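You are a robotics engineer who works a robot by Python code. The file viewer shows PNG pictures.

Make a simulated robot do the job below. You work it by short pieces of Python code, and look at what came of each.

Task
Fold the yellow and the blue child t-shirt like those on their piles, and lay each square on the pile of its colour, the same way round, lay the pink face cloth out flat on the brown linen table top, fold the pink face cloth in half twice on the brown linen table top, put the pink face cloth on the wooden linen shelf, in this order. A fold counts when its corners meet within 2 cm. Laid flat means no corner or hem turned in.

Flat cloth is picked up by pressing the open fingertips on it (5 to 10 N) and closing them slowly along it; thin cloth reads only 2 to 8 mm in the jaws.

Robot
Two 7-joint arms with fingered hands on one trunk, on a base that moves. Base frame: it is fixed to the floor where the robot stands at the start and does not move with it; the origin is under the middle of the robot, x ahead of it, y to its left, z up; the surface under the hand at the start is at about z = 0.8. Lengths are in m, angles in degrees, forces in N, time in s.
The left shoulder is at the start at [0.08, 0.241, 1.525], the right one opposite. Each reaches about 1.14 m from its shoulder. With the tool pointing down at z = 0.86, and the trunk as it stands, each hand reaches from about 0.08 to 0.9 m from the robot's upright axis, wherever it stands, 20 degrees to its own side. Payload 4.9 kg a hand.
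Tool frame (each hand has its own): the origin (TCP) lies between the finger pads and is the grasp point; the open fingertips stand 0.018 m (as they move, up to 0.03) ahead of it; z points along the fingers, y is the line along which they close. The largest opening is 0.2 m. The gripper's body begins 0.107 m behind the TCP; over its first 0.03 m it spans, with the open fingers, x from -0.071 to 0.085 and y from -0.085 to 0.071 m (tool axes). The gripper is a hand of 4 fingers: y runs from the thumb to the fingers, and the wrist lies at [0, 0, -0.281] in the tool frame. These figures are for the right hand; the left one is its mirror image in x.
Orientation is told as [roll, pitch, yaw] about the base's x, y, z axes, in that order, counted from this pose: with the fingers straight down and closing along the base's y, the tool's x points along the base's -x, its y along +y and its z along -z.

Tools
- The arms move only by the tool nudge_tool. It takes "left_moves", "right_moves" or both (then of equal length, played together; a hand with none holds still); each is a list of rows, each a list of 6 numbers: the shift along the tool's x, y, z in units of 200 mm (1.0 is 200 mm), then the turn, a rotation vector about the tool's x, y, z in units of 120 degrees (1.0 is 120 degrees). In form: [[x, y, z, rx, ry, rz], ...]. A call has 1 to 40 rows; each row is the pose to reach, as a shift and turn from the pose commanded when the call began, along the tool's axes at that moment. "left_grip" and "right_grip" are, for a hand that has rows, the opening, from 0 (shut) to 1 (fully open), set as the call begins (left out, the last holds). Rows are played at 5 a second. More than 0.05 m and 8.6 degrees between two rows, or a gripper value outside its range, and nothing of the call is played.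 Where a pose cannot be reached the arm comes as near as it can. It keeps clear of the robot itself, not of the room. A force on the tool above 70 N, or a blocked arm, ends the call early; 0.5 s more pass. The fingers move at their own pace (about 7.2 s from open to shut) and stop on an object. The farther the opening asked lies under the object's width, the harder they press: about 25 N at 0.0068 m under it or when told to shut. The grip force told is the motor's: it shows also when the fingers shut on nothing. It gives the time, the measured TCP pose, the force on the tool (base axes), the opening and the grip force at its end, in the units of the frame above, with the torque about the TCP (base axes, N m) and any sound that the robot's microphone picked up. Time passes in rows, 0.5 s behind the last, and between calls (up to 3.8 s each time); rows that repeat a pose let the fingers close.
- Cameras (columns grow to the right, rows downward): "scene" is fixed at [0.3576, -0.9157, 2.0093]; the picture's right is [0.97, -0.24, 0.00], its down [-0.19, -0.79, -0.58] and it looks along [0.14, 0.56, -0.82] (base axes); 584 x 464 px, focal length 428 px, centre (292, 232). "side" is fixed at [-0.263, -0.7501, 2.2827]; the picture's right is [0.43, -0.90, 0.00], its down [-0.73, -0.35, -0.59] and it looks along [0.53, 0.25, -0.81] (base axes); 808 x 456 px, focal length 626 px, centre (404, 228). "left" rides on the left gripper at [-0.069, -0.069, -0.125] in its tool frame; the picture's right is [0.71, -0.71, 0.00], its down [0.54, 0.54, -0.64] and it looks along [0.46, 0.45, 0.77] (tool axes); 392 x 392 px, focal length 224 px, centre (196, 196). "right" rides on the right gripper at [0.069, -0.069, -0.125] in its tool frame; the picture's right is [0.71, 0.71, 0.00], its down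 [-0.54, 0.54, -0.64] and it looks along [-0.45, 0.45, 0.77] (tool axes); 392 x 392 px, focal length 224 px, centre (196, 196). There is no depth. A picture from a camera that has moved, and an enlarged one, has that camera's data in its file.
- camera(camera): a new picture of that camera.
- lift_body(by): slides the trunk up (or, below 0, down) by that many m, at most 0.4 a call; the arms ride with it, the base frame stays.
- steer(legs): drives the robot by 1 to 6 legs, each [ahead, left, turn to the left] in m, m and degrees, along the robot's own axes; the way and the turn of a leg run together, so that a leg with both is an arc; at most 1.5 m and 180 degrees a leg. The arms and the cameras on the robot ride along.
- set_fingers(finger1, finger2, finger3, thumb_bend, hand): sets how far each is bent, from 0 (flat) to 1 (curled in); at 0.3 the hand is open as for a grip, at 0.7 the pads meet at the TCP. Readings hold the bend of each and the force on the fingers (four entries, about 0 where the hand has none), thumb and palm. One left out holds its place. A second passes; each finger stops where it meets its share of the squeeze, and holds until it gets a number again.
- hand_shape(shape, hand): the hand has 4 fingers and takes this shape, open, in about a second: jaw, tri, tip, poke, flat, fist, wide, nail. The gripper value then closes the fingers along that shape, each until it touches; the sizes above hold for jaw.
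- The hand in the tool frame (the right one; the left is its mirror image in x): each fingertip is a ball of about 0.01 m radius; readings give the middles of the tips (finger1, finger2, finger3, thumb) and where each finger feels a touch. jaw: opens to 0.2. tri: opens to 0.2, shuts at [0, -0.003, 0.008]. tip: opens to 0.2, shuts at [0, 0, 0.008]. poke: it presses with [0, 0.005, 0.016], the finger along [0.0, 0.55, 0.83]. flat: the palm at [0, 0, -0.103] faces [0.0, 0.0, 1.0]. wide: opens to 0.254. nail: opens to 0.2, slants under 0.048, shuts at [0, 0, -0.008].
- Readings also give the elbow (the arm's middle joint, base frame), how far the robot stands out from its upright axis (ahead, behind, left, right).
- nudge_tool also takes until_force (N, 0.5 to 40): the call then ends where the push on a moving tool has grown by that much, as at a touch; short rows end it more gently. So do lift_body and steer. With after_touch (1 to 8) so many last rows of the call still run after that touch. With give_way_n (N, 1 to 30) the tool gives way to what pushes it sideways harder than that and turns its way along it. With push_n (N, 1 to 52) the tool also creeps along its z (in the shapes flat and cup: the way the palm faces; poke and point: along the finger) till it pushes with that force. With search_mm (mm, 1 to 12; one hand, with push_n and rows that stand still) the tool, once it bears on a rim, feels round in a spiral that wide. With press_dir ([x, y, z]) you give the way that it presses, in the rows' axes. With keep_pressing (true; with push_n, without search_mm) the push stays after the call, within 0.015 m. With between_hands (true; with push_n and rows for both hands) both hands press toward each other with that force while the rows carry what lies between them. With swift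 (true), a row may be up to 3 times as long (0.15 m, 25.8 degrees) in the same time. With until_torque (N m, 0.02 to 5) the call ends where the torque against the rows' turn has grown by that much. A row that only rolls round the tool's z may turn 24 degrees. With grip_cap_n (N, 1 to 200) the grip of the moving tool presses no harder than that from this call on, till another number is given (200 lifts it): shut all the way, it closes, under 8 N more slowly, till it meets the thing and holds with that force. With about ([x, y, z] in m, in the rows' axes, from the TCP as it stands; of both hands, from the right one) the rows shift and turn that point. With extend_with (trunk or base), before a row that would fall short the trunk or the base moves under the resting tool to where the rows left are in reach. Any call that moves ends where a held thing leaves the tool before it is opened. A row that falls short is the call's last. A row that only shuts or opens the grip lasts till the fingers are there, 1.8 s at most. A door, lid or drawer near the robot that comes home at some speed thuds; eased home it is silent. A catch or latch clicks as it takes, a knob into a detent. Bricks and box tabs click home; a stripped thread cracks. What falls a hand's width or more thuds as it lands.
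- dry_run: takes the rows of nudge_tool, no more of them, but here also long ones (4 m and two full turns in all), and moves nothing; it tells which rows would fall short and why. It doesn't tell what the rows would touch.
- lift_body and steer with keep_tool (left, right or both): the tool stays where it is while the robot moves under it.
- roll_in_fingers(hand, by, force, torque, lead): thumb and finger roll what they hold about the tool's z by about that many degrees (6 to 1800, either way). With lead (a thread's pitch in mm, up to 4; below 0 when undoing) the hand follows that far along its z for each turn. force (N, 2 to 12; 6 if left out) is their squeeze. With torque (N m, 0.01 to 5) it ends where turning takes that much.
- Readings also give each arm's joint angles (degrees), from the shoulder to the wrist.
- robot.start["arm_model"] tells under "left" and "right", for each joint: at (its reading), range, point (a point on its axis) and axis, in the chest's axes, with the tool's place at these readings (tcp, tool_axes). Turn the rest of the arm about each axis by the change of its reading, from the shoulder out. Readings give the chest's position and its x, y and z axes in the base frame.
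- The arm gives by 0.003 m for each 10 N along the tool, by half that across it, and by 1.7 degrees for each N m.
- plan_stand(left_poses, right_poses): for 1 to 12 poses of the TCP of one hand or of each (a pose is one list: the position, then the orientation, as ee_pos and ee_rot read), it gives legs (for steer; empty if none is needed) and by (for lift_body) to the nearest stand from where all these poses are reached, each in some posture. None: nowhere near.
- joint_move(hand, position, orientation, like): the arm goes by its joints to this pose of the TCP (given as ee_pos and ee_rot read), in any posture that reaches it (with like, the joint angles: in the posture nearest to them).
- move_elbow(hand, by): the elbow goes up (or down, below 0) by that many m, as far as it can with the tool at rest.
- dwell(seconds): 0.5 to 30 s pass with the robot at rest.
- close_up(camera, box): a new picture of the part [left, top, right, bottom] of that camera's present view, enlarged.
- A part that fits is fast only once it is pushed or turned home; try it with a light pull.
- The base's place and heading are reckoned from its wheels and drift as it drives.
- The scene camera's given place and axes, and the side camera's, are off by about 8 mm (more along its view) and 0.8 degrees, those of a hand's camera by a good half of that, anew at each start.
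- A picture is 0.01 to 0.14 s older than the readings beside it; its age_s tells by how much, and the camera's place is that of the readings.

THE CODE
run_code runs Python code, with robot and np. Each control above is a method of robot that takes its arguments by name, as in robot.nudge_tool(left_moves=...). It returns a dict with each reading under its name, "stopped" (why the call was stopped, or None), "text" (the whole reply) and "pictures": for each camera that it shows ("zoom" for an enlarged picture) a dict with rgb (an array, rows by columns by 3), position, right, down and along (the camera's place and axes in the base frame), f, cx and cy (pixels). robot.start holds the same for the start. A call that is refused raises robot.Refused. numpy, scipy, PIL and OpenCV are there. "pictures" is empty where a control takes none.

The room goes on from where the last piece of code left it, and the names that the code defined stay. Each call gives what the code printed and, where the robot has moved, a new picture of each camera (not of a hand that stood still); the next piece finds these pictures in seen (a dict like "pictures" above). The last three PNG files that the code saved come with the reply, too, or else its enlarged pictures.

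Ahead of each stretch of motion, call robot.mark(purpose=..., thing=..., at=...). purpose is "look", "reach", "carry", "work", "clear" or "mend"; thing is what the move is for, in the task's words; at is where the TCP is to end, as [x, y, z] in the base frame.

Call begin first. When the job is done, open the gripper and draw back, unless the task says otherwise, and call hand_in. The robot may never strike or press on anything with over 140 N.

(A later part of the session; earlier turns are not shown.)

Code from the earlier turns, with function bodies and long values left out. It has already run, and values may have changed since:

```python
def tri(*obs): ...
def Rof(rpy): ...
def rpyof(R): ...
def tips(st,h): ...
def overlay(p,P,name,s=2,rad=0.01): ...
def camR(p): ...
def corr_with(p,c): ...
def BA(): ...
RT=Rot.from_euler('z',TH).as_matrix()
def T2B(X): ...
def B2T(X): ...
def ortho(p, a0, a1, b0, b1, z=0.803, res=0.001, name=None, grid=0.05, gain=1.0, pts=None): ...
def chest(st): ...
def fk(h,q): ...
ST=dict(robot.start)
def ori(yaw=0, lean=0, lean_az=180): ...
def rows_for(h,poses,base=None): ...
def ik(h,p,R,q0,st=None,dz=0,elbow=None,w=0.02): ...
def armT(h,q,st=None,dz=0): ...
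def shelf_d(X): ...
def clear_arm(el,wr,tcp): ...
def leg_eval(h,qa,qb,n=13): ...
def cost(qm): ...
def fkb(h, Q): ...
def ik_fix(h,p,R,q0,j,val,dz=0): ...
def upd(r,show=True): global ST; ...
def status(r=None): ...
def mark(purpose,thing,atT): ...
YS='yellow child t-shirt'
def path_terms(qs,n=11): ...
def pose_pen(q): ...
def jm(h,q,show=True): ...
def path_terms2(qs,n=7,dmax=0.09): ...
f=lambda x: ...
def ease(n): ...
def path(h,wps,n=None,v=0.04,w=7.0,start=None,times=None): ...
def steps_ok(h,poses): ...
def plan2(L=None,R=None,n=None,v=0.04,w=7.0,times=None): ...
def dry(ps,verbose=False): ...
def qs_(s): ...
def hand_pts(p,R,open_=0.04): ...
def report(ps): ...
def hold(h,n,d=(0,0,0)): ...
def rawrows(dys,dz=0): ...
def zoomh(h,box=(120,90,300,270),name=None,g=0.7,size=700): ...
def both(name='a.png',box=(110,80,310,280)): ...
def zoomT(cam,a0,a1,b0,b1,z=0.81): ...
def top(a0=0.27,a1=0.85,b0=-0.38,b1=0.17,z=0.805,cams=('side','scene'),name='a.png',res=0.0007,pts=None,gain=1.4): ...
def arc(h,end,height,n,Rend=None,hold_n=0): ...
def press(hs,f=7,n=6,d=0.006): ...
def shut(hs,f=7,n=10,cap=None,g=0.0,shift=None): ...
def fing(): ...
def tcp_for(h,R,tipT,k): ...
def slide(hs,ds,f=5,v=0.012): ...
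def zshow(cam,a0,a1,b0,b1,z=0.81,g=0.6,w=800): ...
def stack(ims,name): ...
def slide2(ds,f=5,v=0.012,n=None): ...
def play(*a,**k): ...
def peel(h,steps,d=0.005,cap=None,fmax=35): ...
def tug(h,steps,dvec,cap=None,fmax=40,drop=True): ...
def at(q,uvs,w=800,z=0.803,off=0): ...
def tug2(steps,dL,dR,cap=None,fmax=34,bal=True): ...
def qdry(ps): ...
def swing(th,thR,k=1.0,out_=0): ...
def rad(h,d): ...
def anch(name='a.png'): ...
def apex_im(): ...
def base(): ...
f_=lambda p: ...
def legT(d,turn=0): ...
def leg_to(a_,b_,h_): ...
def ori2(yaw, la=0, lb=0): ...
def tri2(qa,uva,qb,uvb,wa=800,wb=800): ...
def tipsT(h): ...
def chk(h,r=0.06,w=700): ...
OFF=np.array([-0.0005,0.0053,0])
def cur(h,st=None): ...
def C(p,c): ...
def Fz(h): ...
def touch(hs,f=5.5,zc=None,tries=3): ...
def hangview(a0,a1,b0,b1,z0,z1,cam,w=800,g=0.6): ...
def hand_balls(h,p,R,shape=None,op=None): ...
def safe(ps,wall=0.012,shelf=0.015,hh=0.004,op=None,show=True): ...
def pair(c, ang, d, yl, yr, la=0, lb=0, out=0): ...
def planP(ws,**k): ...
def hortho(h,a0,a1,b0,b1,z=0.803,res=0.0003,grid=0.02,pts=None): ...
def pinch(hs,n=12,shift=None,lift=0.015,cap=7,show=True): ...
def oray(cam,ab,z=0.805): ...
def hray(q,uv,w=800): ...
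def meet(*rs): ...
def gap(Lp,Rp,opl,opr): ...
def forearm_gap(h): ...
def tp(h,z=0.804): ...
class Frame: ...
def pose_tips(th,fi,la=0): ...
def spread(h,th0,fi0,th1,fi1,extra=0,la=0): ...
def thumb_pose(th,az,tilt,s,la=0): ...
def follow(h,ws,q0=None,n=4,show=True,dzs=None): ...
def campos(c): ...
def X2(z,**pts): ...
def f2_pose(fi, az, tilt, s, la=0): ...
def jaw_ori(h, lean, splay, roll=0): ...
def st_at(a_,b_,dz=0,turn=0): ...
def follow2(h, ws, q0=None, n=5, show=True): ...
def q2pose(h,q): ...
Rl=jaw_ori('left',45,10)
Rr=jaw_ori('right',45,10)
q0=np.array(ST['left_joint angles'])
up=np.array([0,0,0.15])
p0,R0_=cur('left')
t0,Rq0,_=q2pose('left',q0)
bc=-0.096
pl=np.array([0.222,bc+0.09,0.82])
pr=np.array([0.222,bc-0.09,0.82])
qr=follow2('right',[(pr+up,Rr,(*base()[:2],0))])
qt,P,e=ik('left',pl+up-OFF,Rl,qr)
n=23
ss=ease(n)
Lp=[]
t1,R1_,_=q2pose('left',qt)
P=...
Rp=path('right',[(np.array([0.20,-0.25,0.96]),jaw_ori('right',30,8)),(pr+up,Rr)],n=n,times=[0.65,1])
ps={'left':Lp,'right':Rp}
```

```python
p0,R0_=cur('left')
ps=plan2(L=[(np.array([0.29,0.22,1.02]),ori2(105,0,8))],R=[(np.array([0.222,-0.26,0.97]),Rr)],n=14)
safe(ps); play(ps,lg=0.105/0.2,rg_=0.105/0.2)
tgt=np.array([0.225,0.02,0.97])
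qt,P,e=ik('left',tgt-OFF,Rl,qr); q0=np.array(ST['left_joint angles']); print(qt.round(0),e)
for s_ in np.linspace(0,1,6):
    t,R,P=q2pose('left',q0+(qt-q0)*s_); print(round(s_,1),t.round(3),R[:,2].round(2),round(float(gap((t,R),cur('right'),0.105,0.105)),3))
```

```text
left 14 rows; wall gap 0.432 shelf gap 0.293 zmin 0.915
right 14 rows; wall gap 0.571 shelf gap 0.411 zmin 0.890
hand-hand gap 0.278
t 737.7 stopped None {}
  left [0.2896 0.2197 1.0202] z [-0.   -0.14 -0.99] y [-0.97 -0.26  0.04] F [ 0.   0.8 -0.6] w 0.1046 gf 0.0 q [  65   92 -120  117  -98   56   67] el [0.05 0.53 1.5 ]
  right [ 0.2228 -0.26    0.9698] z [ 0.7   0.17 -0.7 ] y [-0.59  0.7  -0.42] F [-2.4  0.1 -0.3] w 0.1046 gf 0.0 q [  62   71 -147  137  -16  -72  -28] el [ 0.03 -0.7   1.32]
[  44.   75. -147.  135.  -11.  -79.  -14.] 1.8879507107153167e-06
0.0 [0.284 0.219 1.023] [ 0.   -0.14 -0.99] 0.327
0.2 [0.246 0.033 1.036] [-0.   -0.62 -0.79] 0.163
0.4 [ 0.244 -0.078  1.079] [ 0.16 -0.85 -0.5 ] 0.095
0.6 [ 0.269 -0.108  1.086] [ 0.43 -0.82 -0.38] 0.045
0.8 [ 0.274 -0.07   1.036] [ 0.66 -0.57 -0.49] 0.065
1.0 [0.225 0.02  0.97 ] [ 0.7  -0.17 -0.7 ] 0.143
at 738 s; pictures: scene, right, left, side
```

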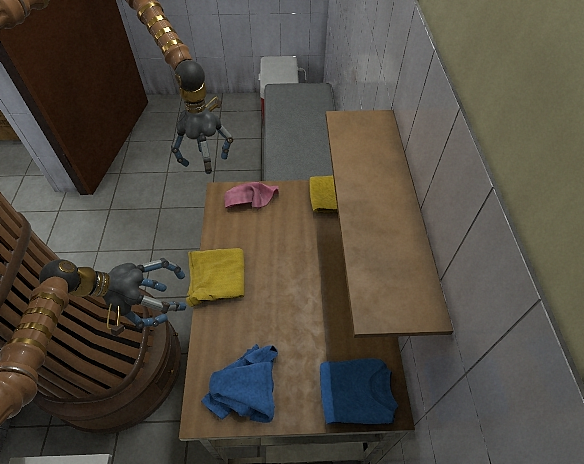

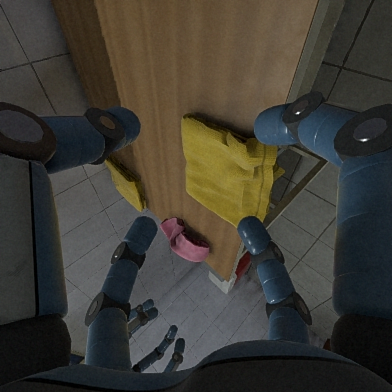

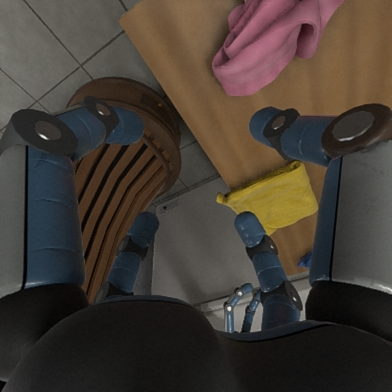

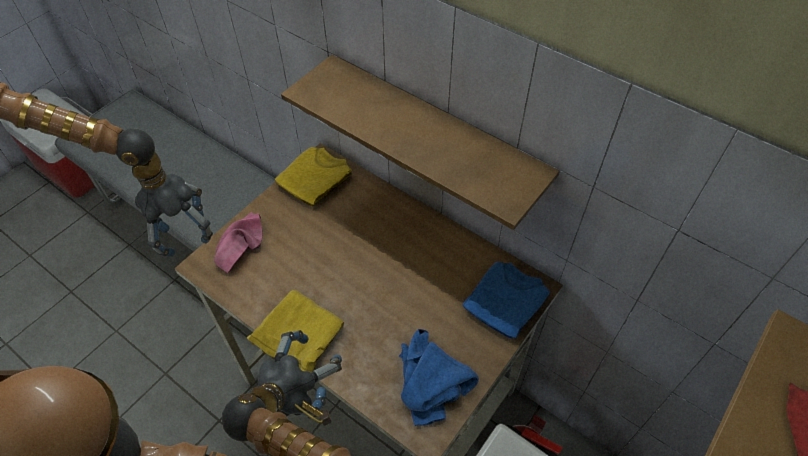

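```python
tgt=np.array([0.235,0.02,0.97])
qt,P,e=ik('left',tgt-OFF,Rl,[56,62,-136,135,-10,-80,-32]); print(qt.round(0),e,P[3].round(2))
try:
    r=upd(robot.joint_move(hand='left',position=[float(x) for x in T2B(tgt-OFF)],orientation=[float(x) for x in rpyof(RT@Rl)],like=[float(x) for x in qt]))
except robot.Refused as ex: print(ex)
```

```text
[  58.   66. -142.  134.  -12.  -75.  -32.] 2.34345809235627e-06 [0.05 0.46 1.29]
t 743.1 stopped None {}
  left [0.2353 0.0199 0.97  ] z [ 0.7  -0.17 -0.7 ] y [-0.59 -0.69 -0.41] F [-1.6  0.4 -0.1] w 0.1046 gf 0.0 q [  58   66 -142  135  -13  -75  -31] el [0.05 0.46 1.29]
  right [ 0.2226 -0.2606  0.9697] z [ 0.7   0.17 -0.7 ] y [-0.58  0.7  -0.42] F [-1.  -0.5  0.8] w 0.1046 gf 0.0 q [  62   71 -147  137  -16  -72  -28] el [ 0.03 -0.7   1.32]
at 743 s; pictures: scene, left, side
```

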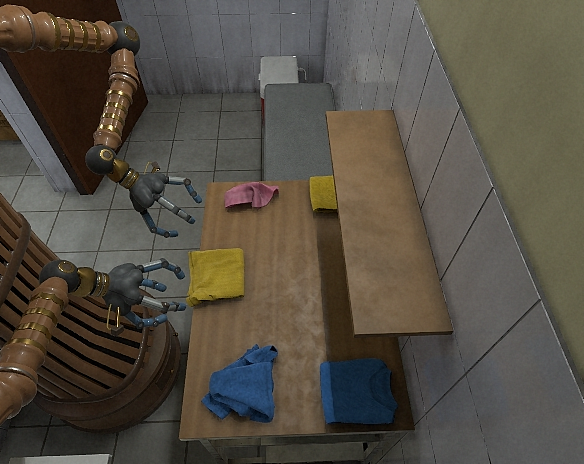

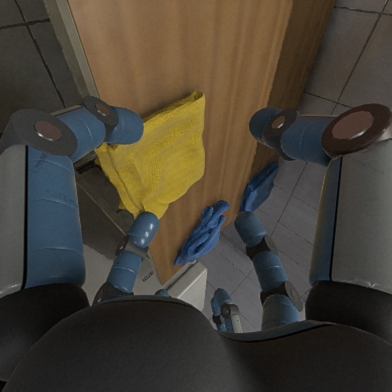

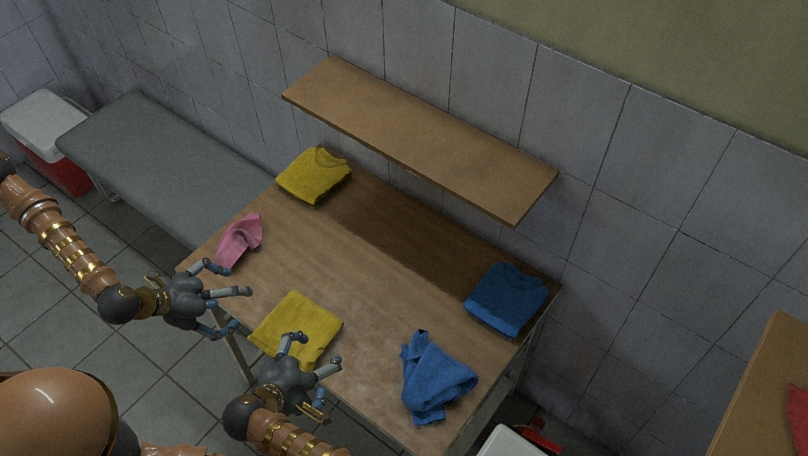

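```python
r=upd(robot.lift_body(by=-0.145))
print(tipsT('left').round(3)); print(tipsT('right').round(3))
i1,q1=zoomh('left',box=(60,60,330,330),size=800); i2,q2=zoomh('right',box=(60,60,330,330),size=800)
stack([i1,i2],'a.png')
qs=top(0.17,0.47,-0.25,0.05,z=0.805,res=0.000375,name='b.png',pts=np.r_[tipsT('left'),tipsT('right')])
```

```text
t 745.5 stopped None {}
  left [0.2347 0.0198 0.8258] z [ 0.7  -0.17 -0.7 ] y [-0.59 -0.69 -0.42] F [-1.3 -0.3 -0.3] w 0.1046 gf 0.0 q [  58   66 -142  135  -13  -76  -31] el [0.05 0.46 1.15]
  right [ 0.2225 -0.2614  0.8251] z [ 0.7   0.17 -0.7 ] y [-0.59  0.7  -0.42] F [-1.5 -1.9 -2.2] w 0.1046 gf 0.1 q [  63   71 -147  137  -16  -71  -29] el [ 0.03 -0.7   1.18]
[[ 0.214  0.062  0.784]
 [ 0.203 -0.025  0.794]
 [ 0.266 -0.025  0.857]
 [ 0.277  0.061  0.847]]
[[ 0.202 -0.303  0.783]
 [ 0.192 -0.216  0.794]
 [ 0.254 -0.217  0.855]
 [ 0.265 -0.303  0.845]]
at 746 s; pictures: scene, right, left, side, a.png, b.png
```

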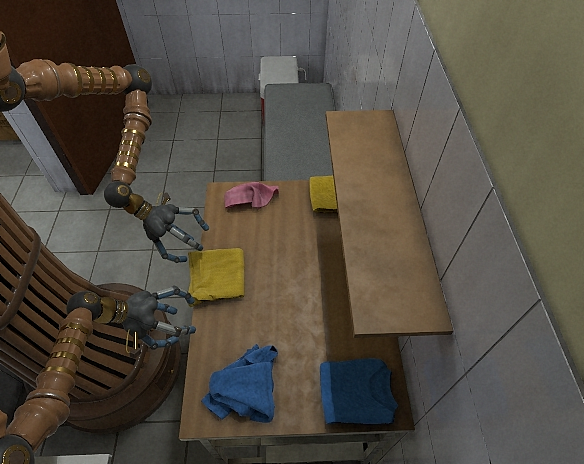

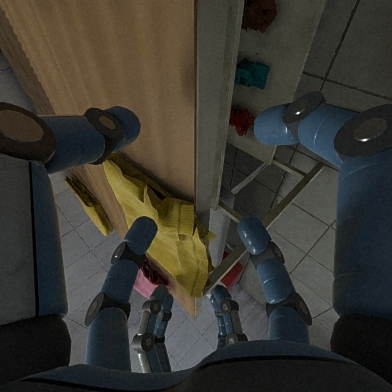

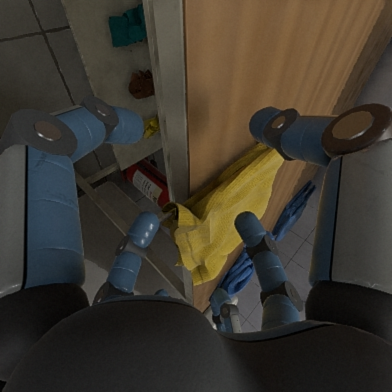

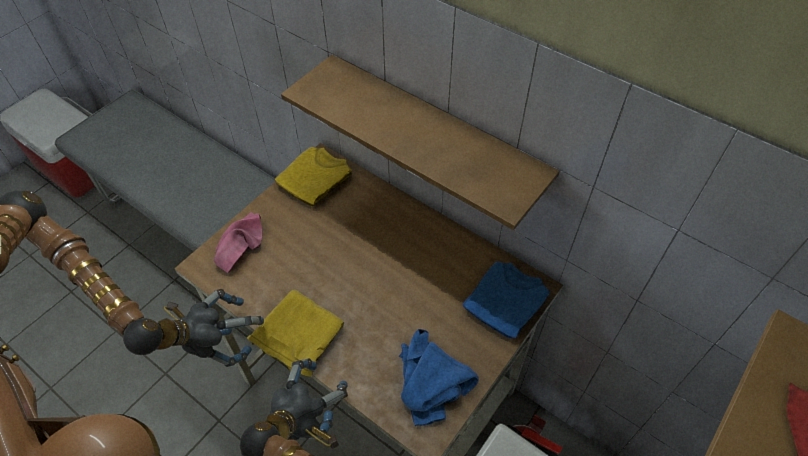

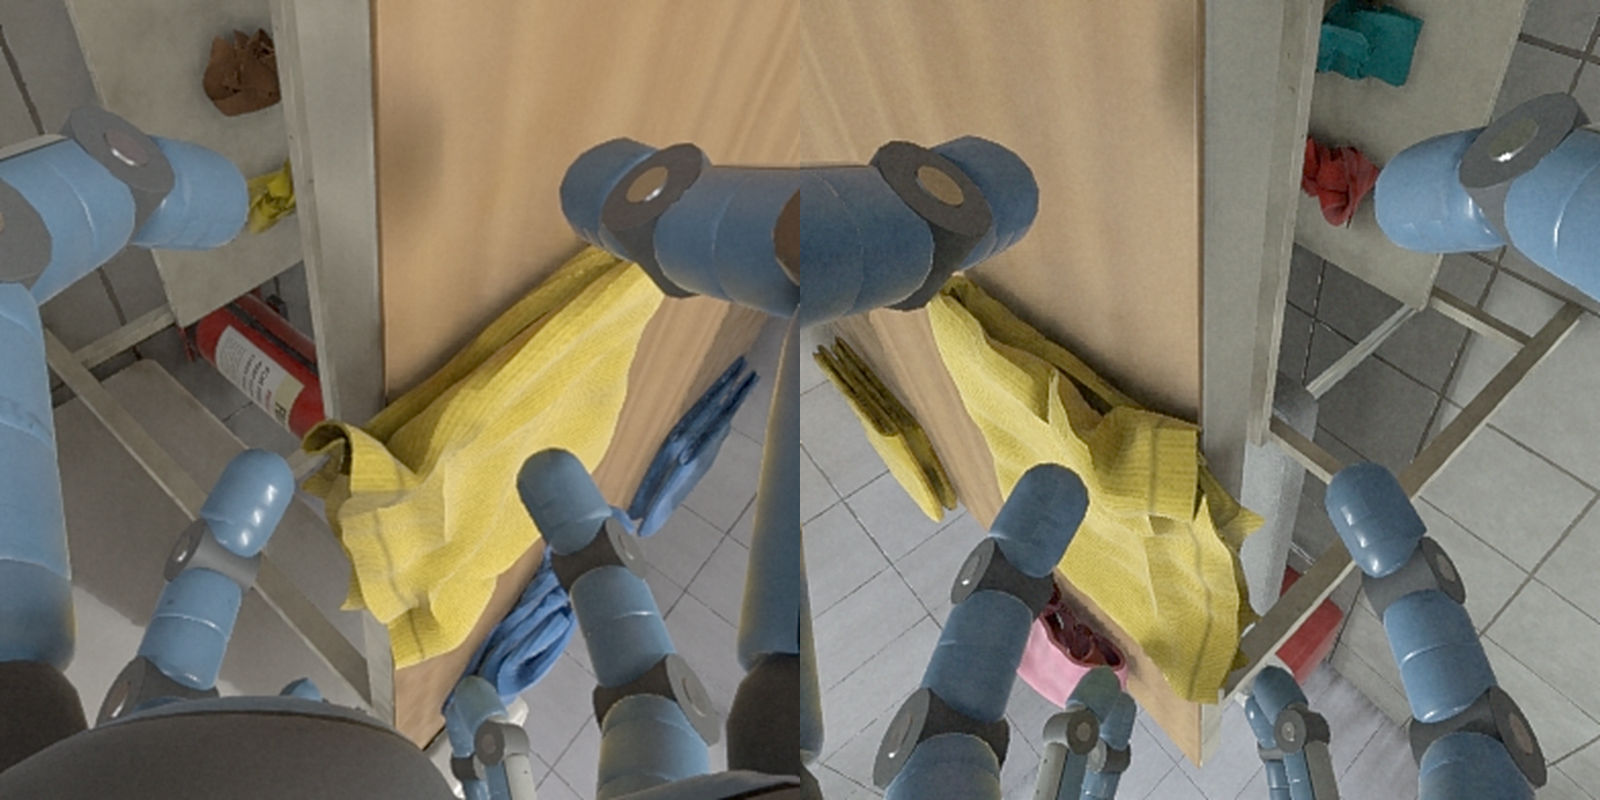

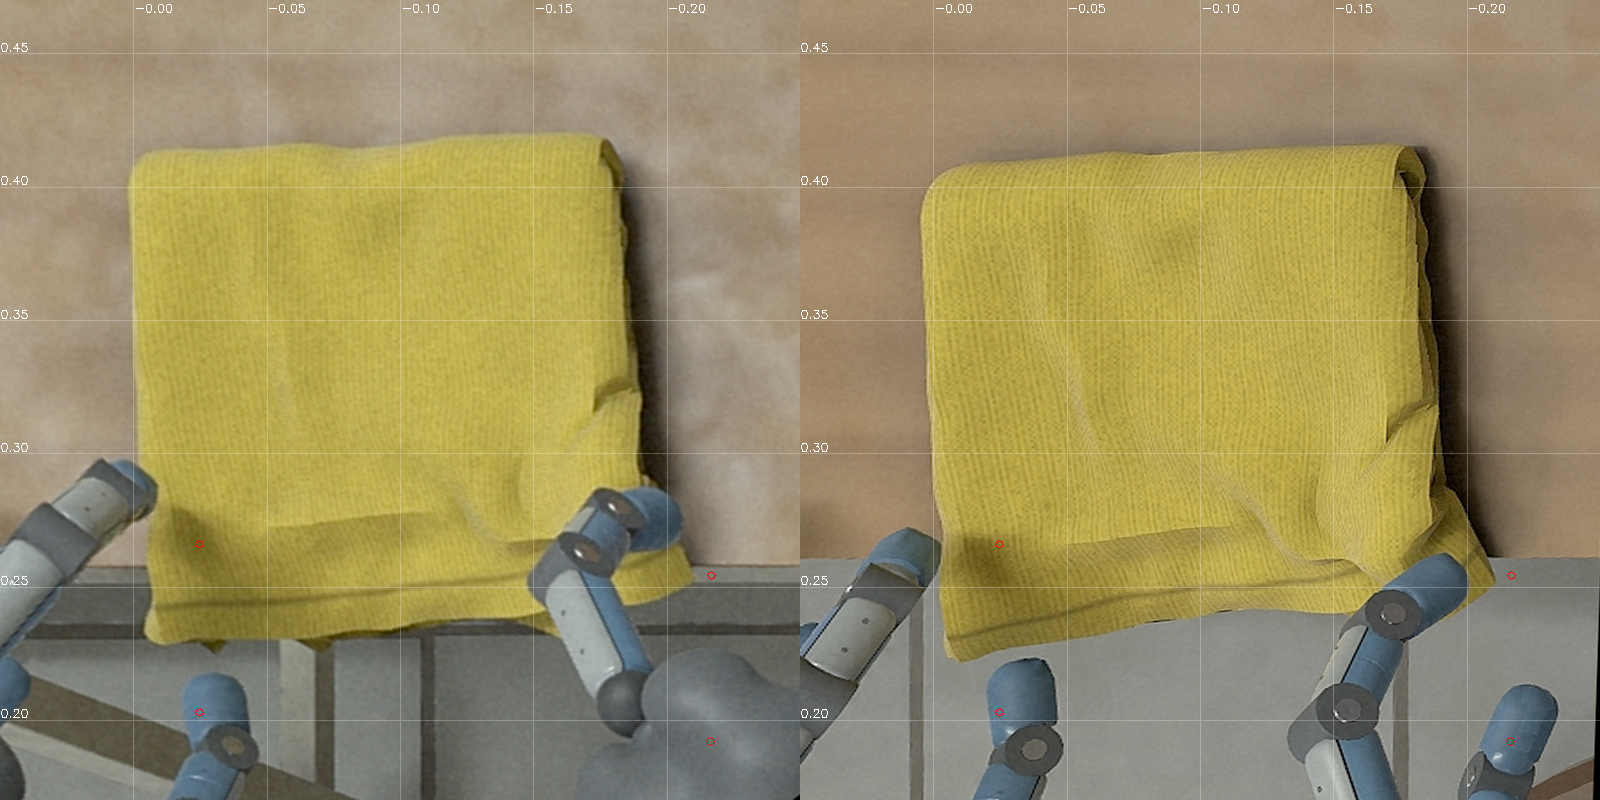

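```python
qs=chk('left',r=0.07,w=800); import shutil; shutil.copy('a.png','b.png')
qs=chk('right',r=0.07,w=800)
# table edge as the hand cameras see it
for h,q,uvs in(('left',q1,[(372,20),(386,390),(396,720)]),('right',q2,[(402,20),(400,400),(401,740)])):
    print(h,at(C(q,h),uvs,z=0.80))
```

```text
left [[ 0.2511  0.093   0.8   ]
 [ 0.2511 -0.0155  0.8   ]
 [ 0.2485 -0.3829  0.8   ]]
right [[ 0.2497 -0.329   0.8   ]
 [ 0.2512 -0.2155  0.8   ]
 [ 0.2538  0.2133  0.8   ]]
at 746 s; pictures: b.png, a.png
```

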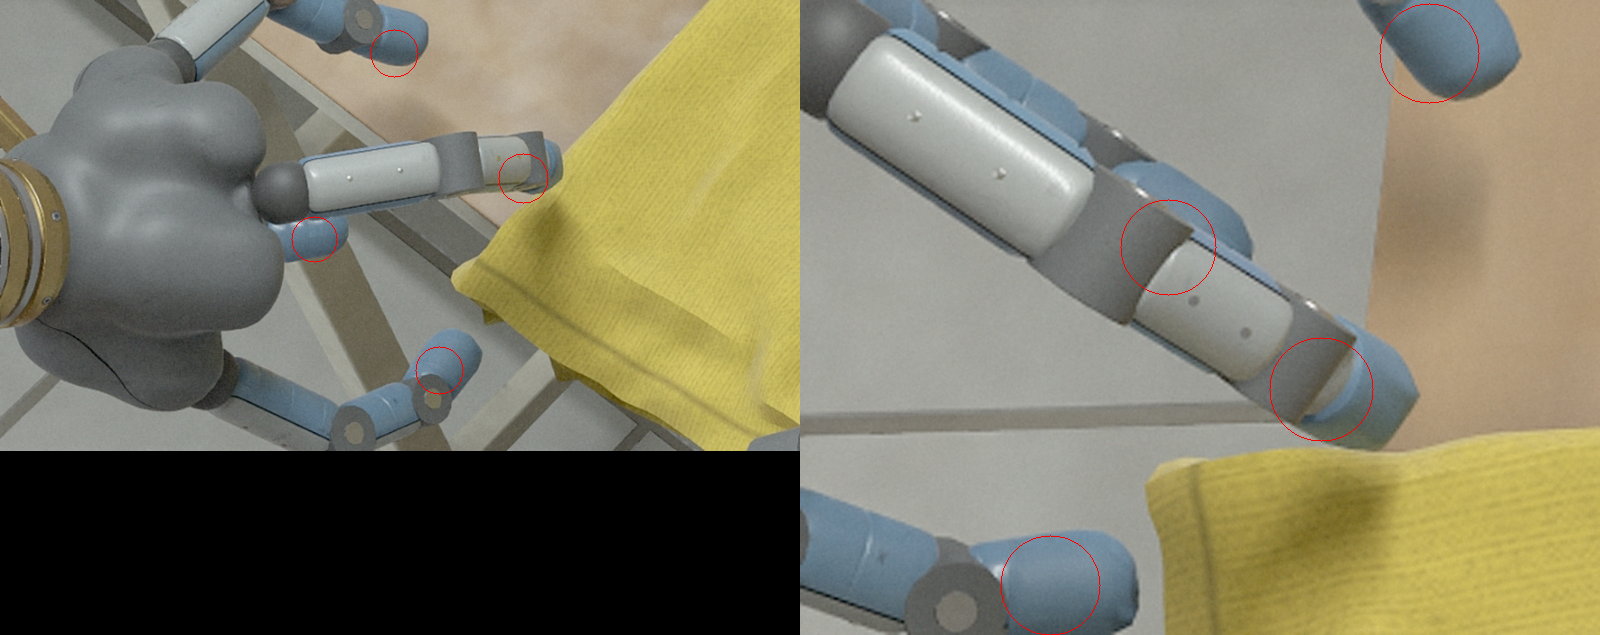

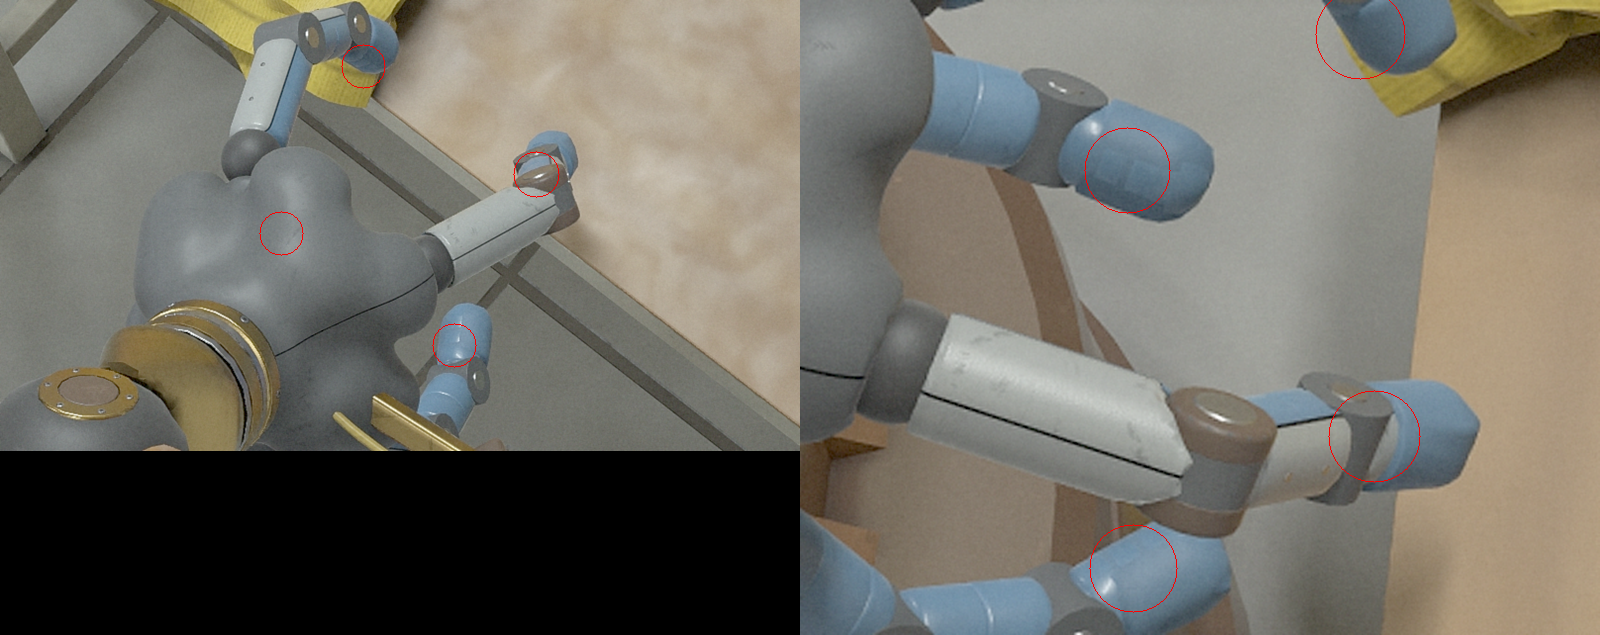

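```python
OFF=OFF+np.array([0.008,0.001,0])
qa=C(q1,'left'); qb=C(q2,'right')
print(at(qa,[(372,20),(386,390)],z=0.8))
print('L collar',meet(hray(qa,(345,608)),oray('side',(0.225,-0.071))))
print('L flap',meet(hray(qa,(303,485)),oray('side',(0.225,-0.031))))
print('L hem',meet(hray(qa,(305,437)),oray('side',(0.228,-0.011)),oray('scene',(0.222,-0.010))))
print('R collar',meet(hray(qb,(462,520)),oray('scene',(0.236,-0.168))))
print('R hem',meet(hray(qb,(398,432)),oray('scene',(0.254,-0.210)),oray('side',(0.253,-0.210))))
i1,q1=zoomh('left',box=(140,170,240,300),size=700); i2,q2=zoomh('right',box=(150,160,250,300),size=700)
stack([i1,i2],'a.png')
```

```text
[[ 0.2591  0.094   0.8   ]
 [ 0.2591 -0.0145  0.8   ]]
L collar (array([ 0.2191, -0.0794,  0.8211]), [0.0023, 0.0023])
L flap (array([ 0.2242, -0.0293,  0.8006]), [0.0018, 0.0018])
L hem (array([ 0.2254, -0.0086,  0.8021]), [0.0017, 0.0034, 0.004])
R collar (array([ 0.2333, -0.162 ,  0.7937]), [0.0002, 0.0002])
R hem (array([ 0.2533, -0.2103,  0.8065]), [0.0009, 0.0011, 0.0007])
at 746 s; pictures: a.png
```

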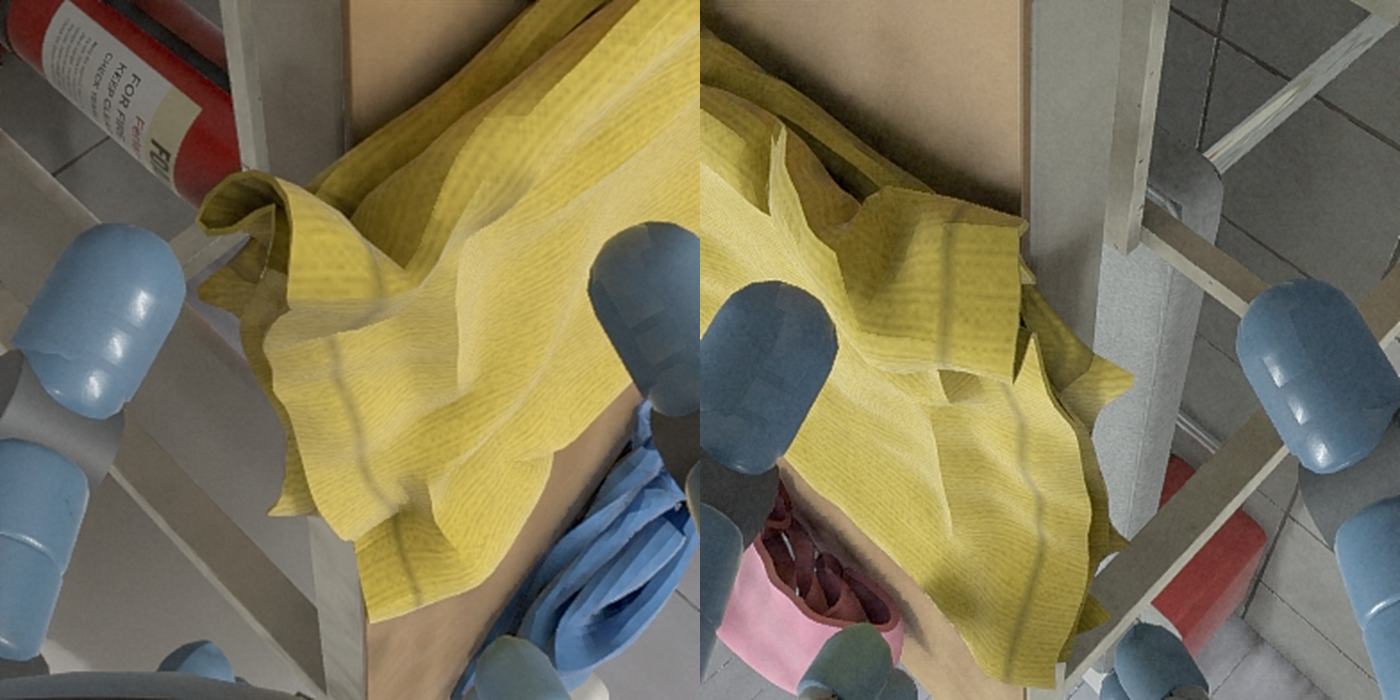

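```python
bc=-0.100
def edge_pose(h,aL,zL,x,o,R):
    sg=1 if h=='left' else -1; z=R[:,2]; ob=np.array([0,1.,0]); ob-=z*(ob@z); ob/=np.linalg.norm(ob); w=np.cross(z,ob); w*=np.sign(w[2])
    s_=(o/2+0.01)/np.sqrt(2); p=np.array([aL,0,zL])+s_*w-0.008*z; p[1]=bc+sg*x-0.008*z[1]; return p,R
RR={'left':Rl,'right':Rr}
W={h:[edge_pose(h,0.212,0.777,0.10 if h=='left' else 0.115,0.105,RR[h]),edge_pose(h,0.236,0.777,0.085,0.105,RR[h])] for h in RR}
ps=plan2(L=W['left'],R=W['right'],v=0.015)
print(gap(W['left'][-1],W['right'][-1],0.105,0.105),gap(edge_pose('left',0.238,0.80,0.068,0.06,Rl),edge_pose('right',0.238,0.80,0.068,0.06,Rr),0.06,0.06),gap(edge_pose('left',0.238,0.80,0.064,0.02,Rl),edge_pose('right',0.238,0.80,0.064,0.02,Rr),0.02,0.02))
play(ps)
print(tipsT('left').round(3)); print(tipsT('right').round(3))
i1,q1=zoomh('left',box=(80,80,310,310),size=800); i2,q2=zoomh('right',box=(80,80,310,310),size=800)
stack([i1,i2],'a.png')
```

```text
0.03558341675533121 0.01568479262181162 0.020219348947571936
t 747.5 stopped None {}
  left [ 0.2613 -0.0131  0.8135] z [ 0.7  -0.18 -0.7 ] y [-0.59 -0.7  -0.41] F [-0.8  0.6 -1.1] w 0.1046 gf 0.1 q [  54   62 -139  131  -11  -76  -32] el [0.07 0.43 1.12]
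  right [ 0.2612 -0.185   0.8141] z [ 0.7   0.18 -0.7 ] y [-0.59  0.7  -0.41] F [-2.4 -2.2 -0.5] w 0.1046 gf 0.1 q [  54   63 -139  131  -11  -76  -32] el [ 0.07 -0.64  1.13]
[[ 0.241  0.029  0.771]
 [ 0.229 -0.058  0.782]
 [ 0.292 -0.057  0.845]
 [ 0.303  0.029  0.834]]
[[ 0.241 -0.227  0.772]
 [ 0.231 -0.14   0.784]
 [ 0.293 -0.141  0.845]
 [ 0.303 -0.227  0.834]]
at 747 s; pictures: scene, right, left, side, a.png
```

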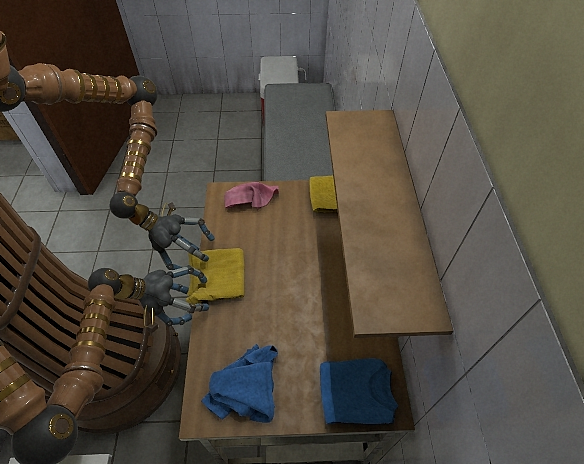

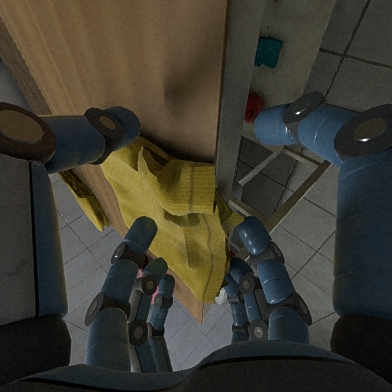

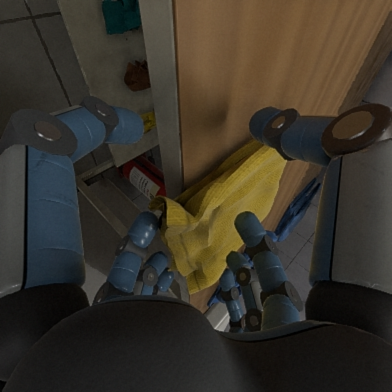

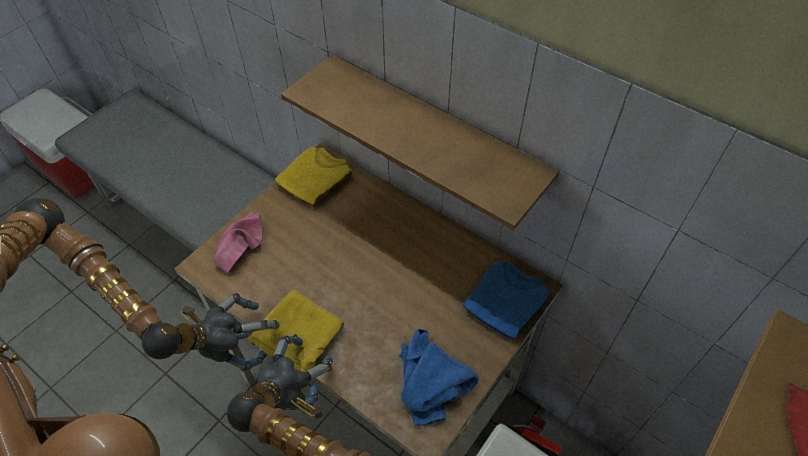

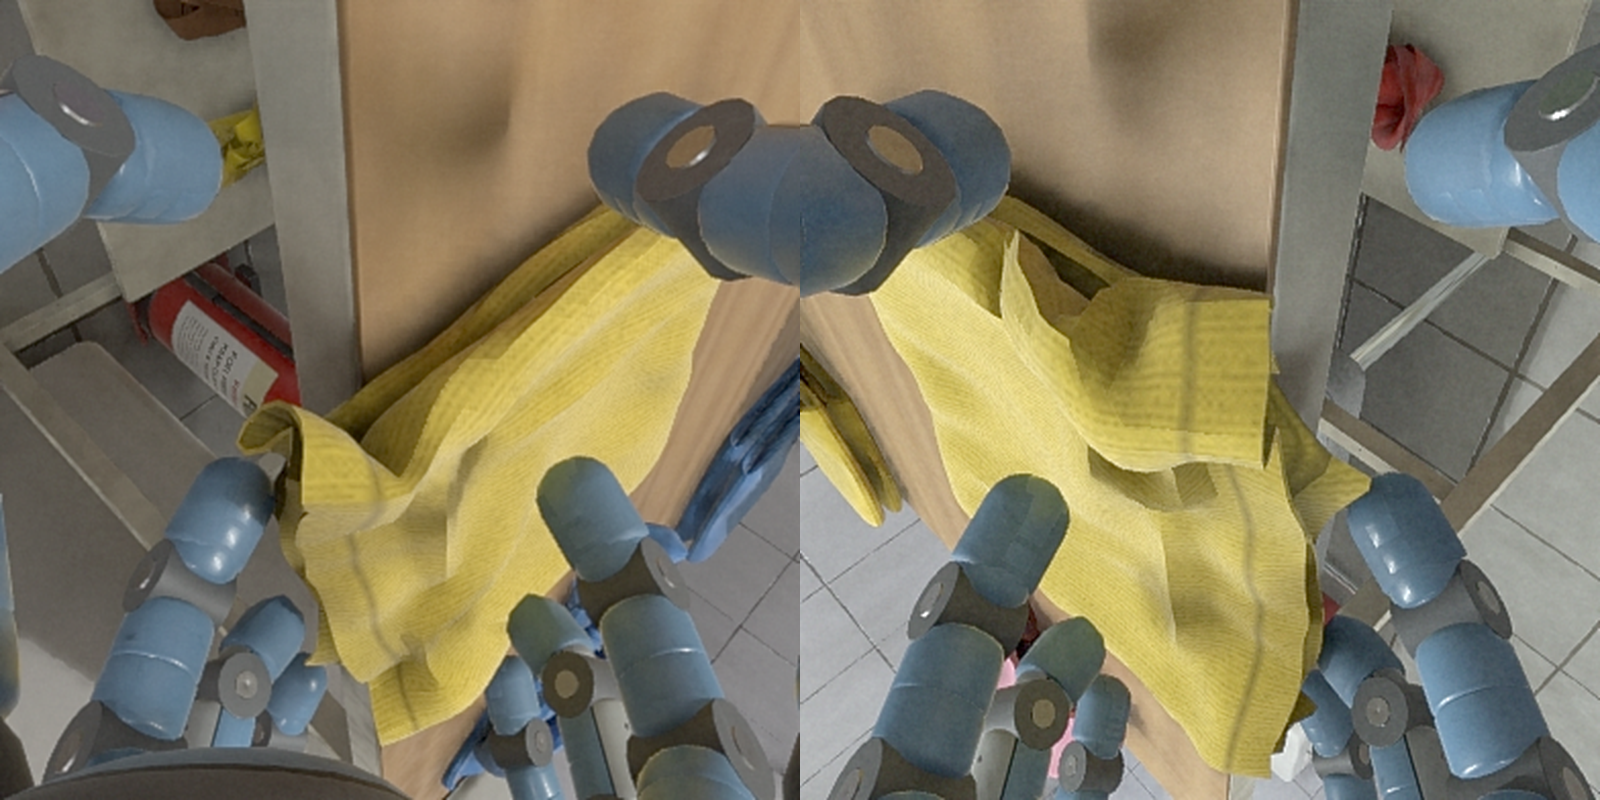

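```python
i1,q1=zoomh('left',box=(125,180,205,260),size=800,g=0.5); i2,q2=zoomh('right',box=(200,235,280,315),size=800,g=0.5)
stack([i1,i2],'a.png')
im,q=hangview(0.2,0.27,-0.11,0.0,0.77,0.82,'side',w=800,g=0.5); im2,q=hangview(0.2,0.27,-0.11,0.0,0.77,0.82,'scene',w=800,g=0.5); stack([im,im2],'b.png')
```

```text
at 747 s; pictures: a.png, b.png
```

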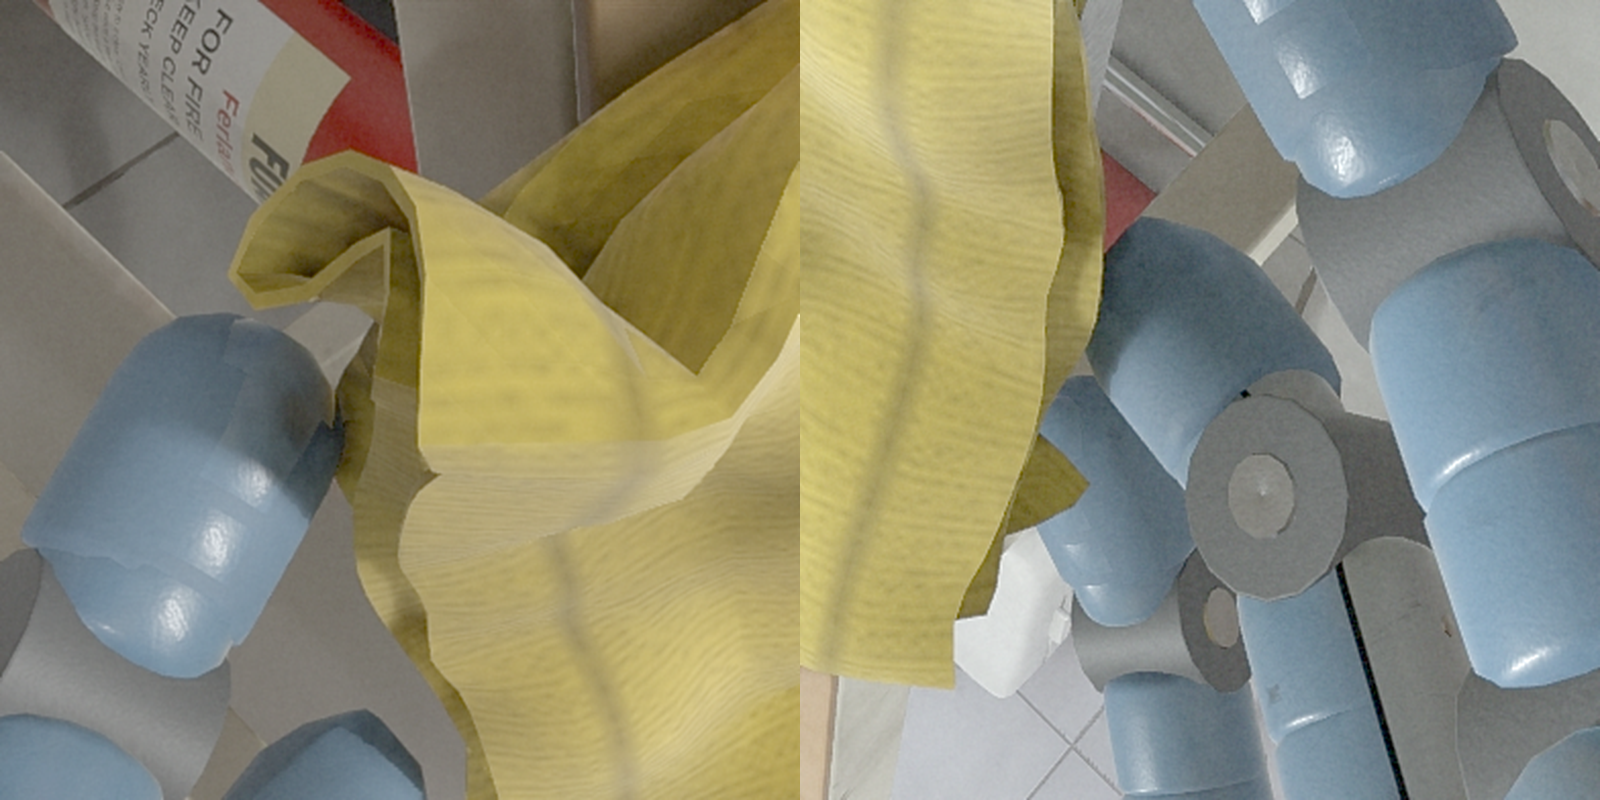

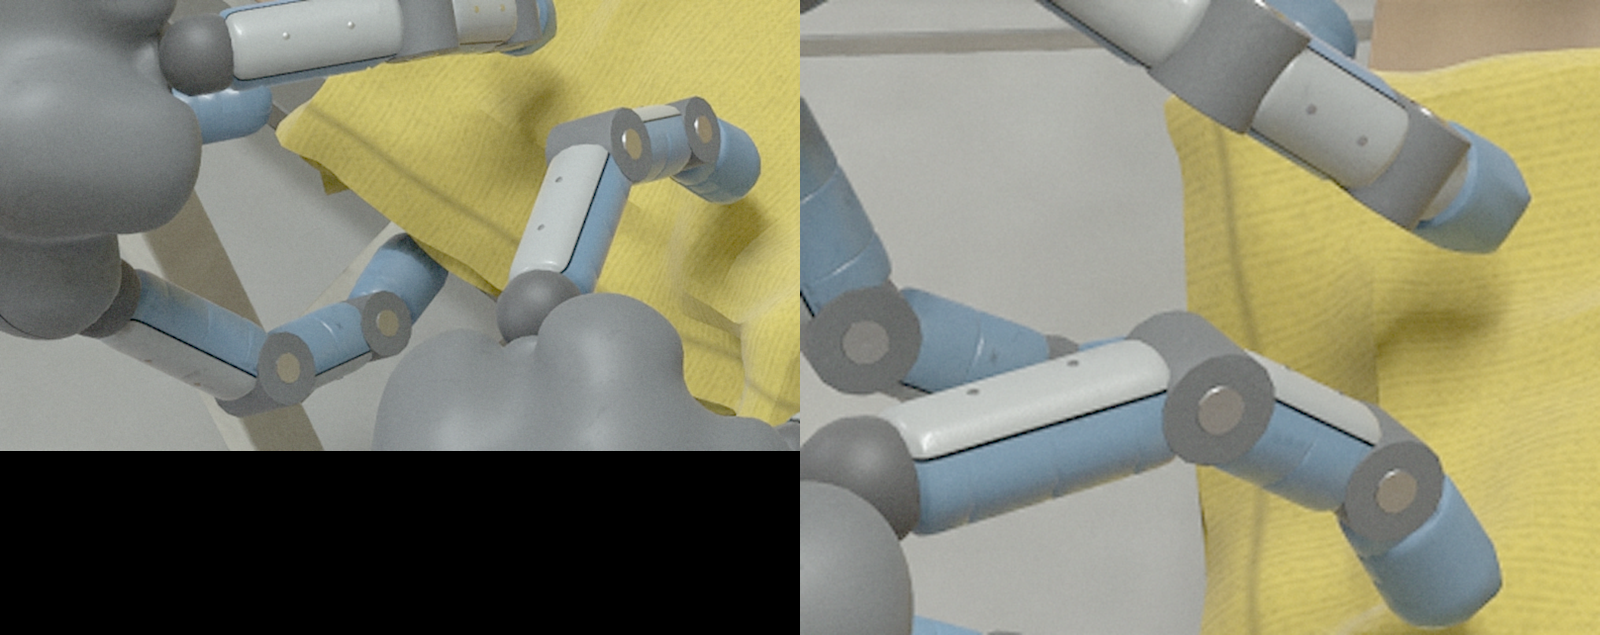

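```python
p,R=cur('left')
play({'left':[(p+[-0.001,0,-0.007],R),(p+[0.0,0,-0.013],R),(p+[0.002,0,-0.013],R)]})
i1,q1=zoomh('left',box=(115,160,215,260),size=800,g=0.5); i2,q2=zoomh('right',box=(200,225,290,315),size=800,g=0.5)
stack([i1,i2],'a.png')
```

```text
t 748.4 stopped None {}
  left [ 0.2635 -0.0131  0.8005] z [ 0.7  -0.18 -0.7 ] y [-0.59 -0.7  -0.41] F [-1.1 -0.3 -1.3] w 0.1046 gf 0.1 q [  54   62 -139  129  -11  -75  -32] el [0.07 0.43 1.12]
  right [ 0.2613 -0.1853  0.8139] z [ 0.7   0.18 -0.7 ] y [-0.59  0.7  -0.41] F [-2.3 -2.2 -0.4] w 0.1046 gf 0.0 q [  54   63 -139  131  -11  -76  -32] el [ 0.07 -0.64  1.13]
at 748 s; pictures: scene, left, side, a.png
```

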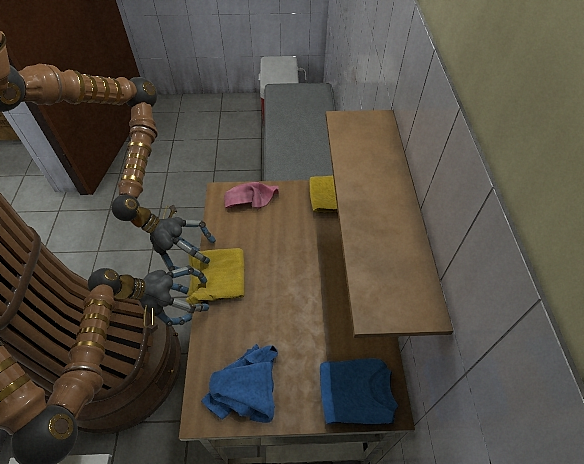

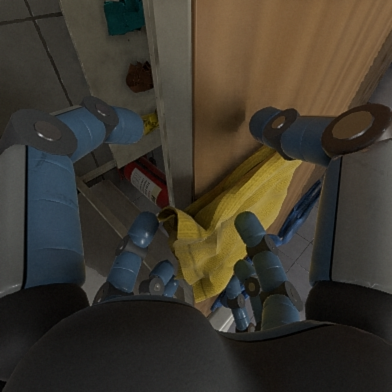

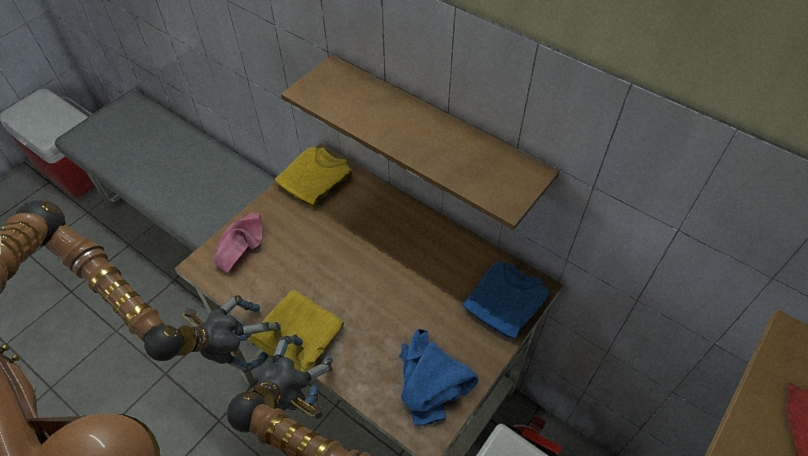

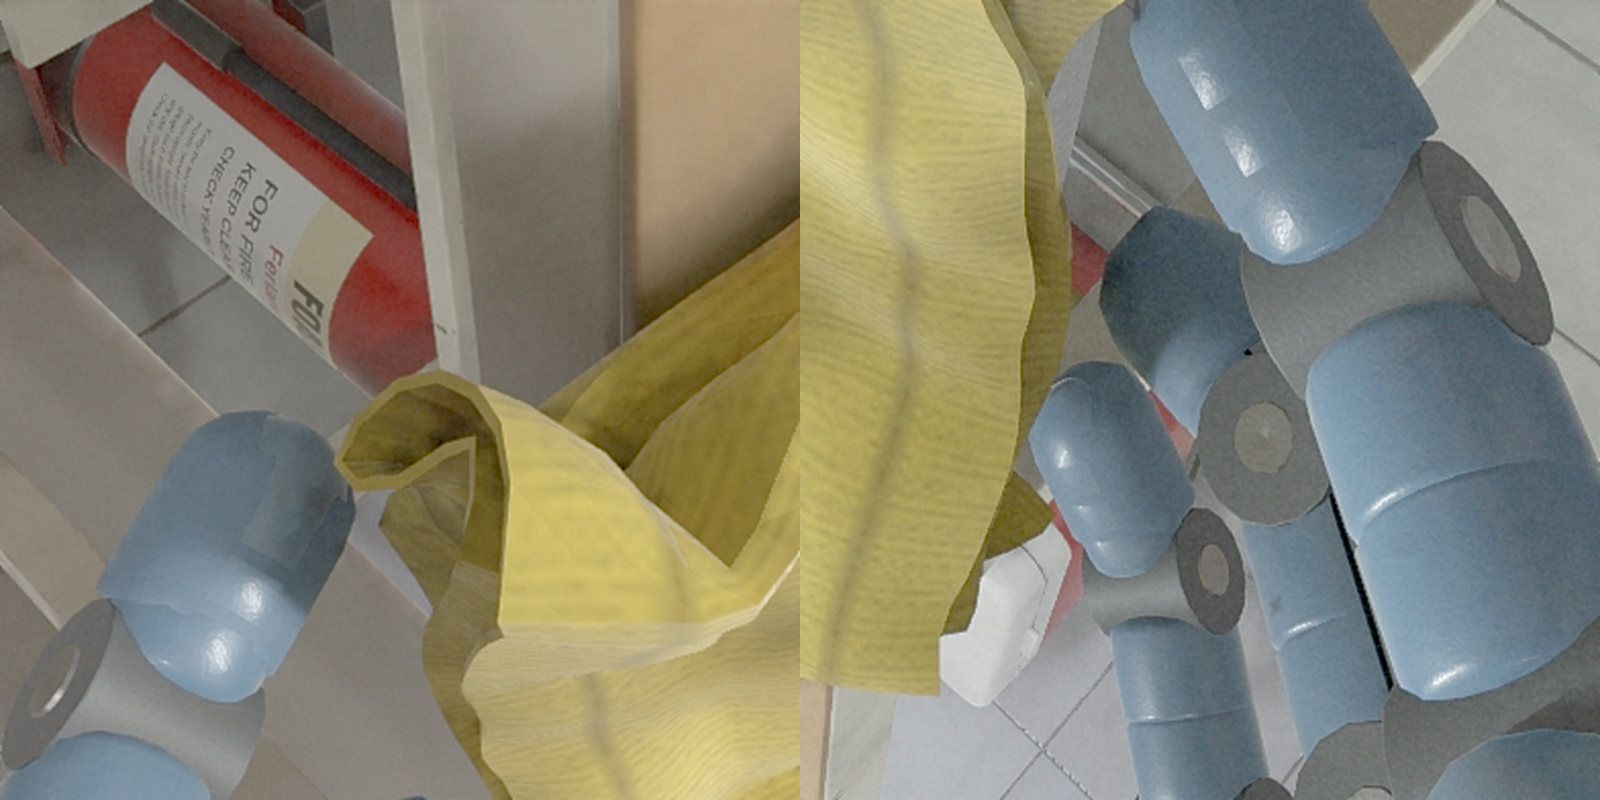

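```python
qa=C(q1,'left')
o,d=hray(qa,(380,520))
for b_ in(-0.05,-0.06,-0.07): print(b_,(o+d*(b_-o[1])/d[1]).round(4))
o,d=hray(qa,(335,462)); print([(o+d*(b_-o[1])/d[1]).round(4) for b_ in(-0.01,-0.02)])
print(tipsT('left').round(3))
im,q=hangview(0.2,0.27,-0.11,0.0,0.76,0.82,'side',w=1000,g=0.45); stack([im],'b.png')
```

```text
-0.05 [ 0.2381 -0.05    0.7844]
-0.06 [ 0.2414 -0.06    0.7786]
-0.07 [ 0.2447 -0.07    0.7729]
[array([ 0.2261, -0.01  ,  0.8006]), array([ 0.2294, -0.02  ,  0.7942])]
[[ 0.243  0.029  0.758]
 [ 0.232 -0.058  0.769]
 [ 0.295 -0.057  0.832]
 [ 0.306  0.029  0.821]]
at 748 s; pictures: b.png
```

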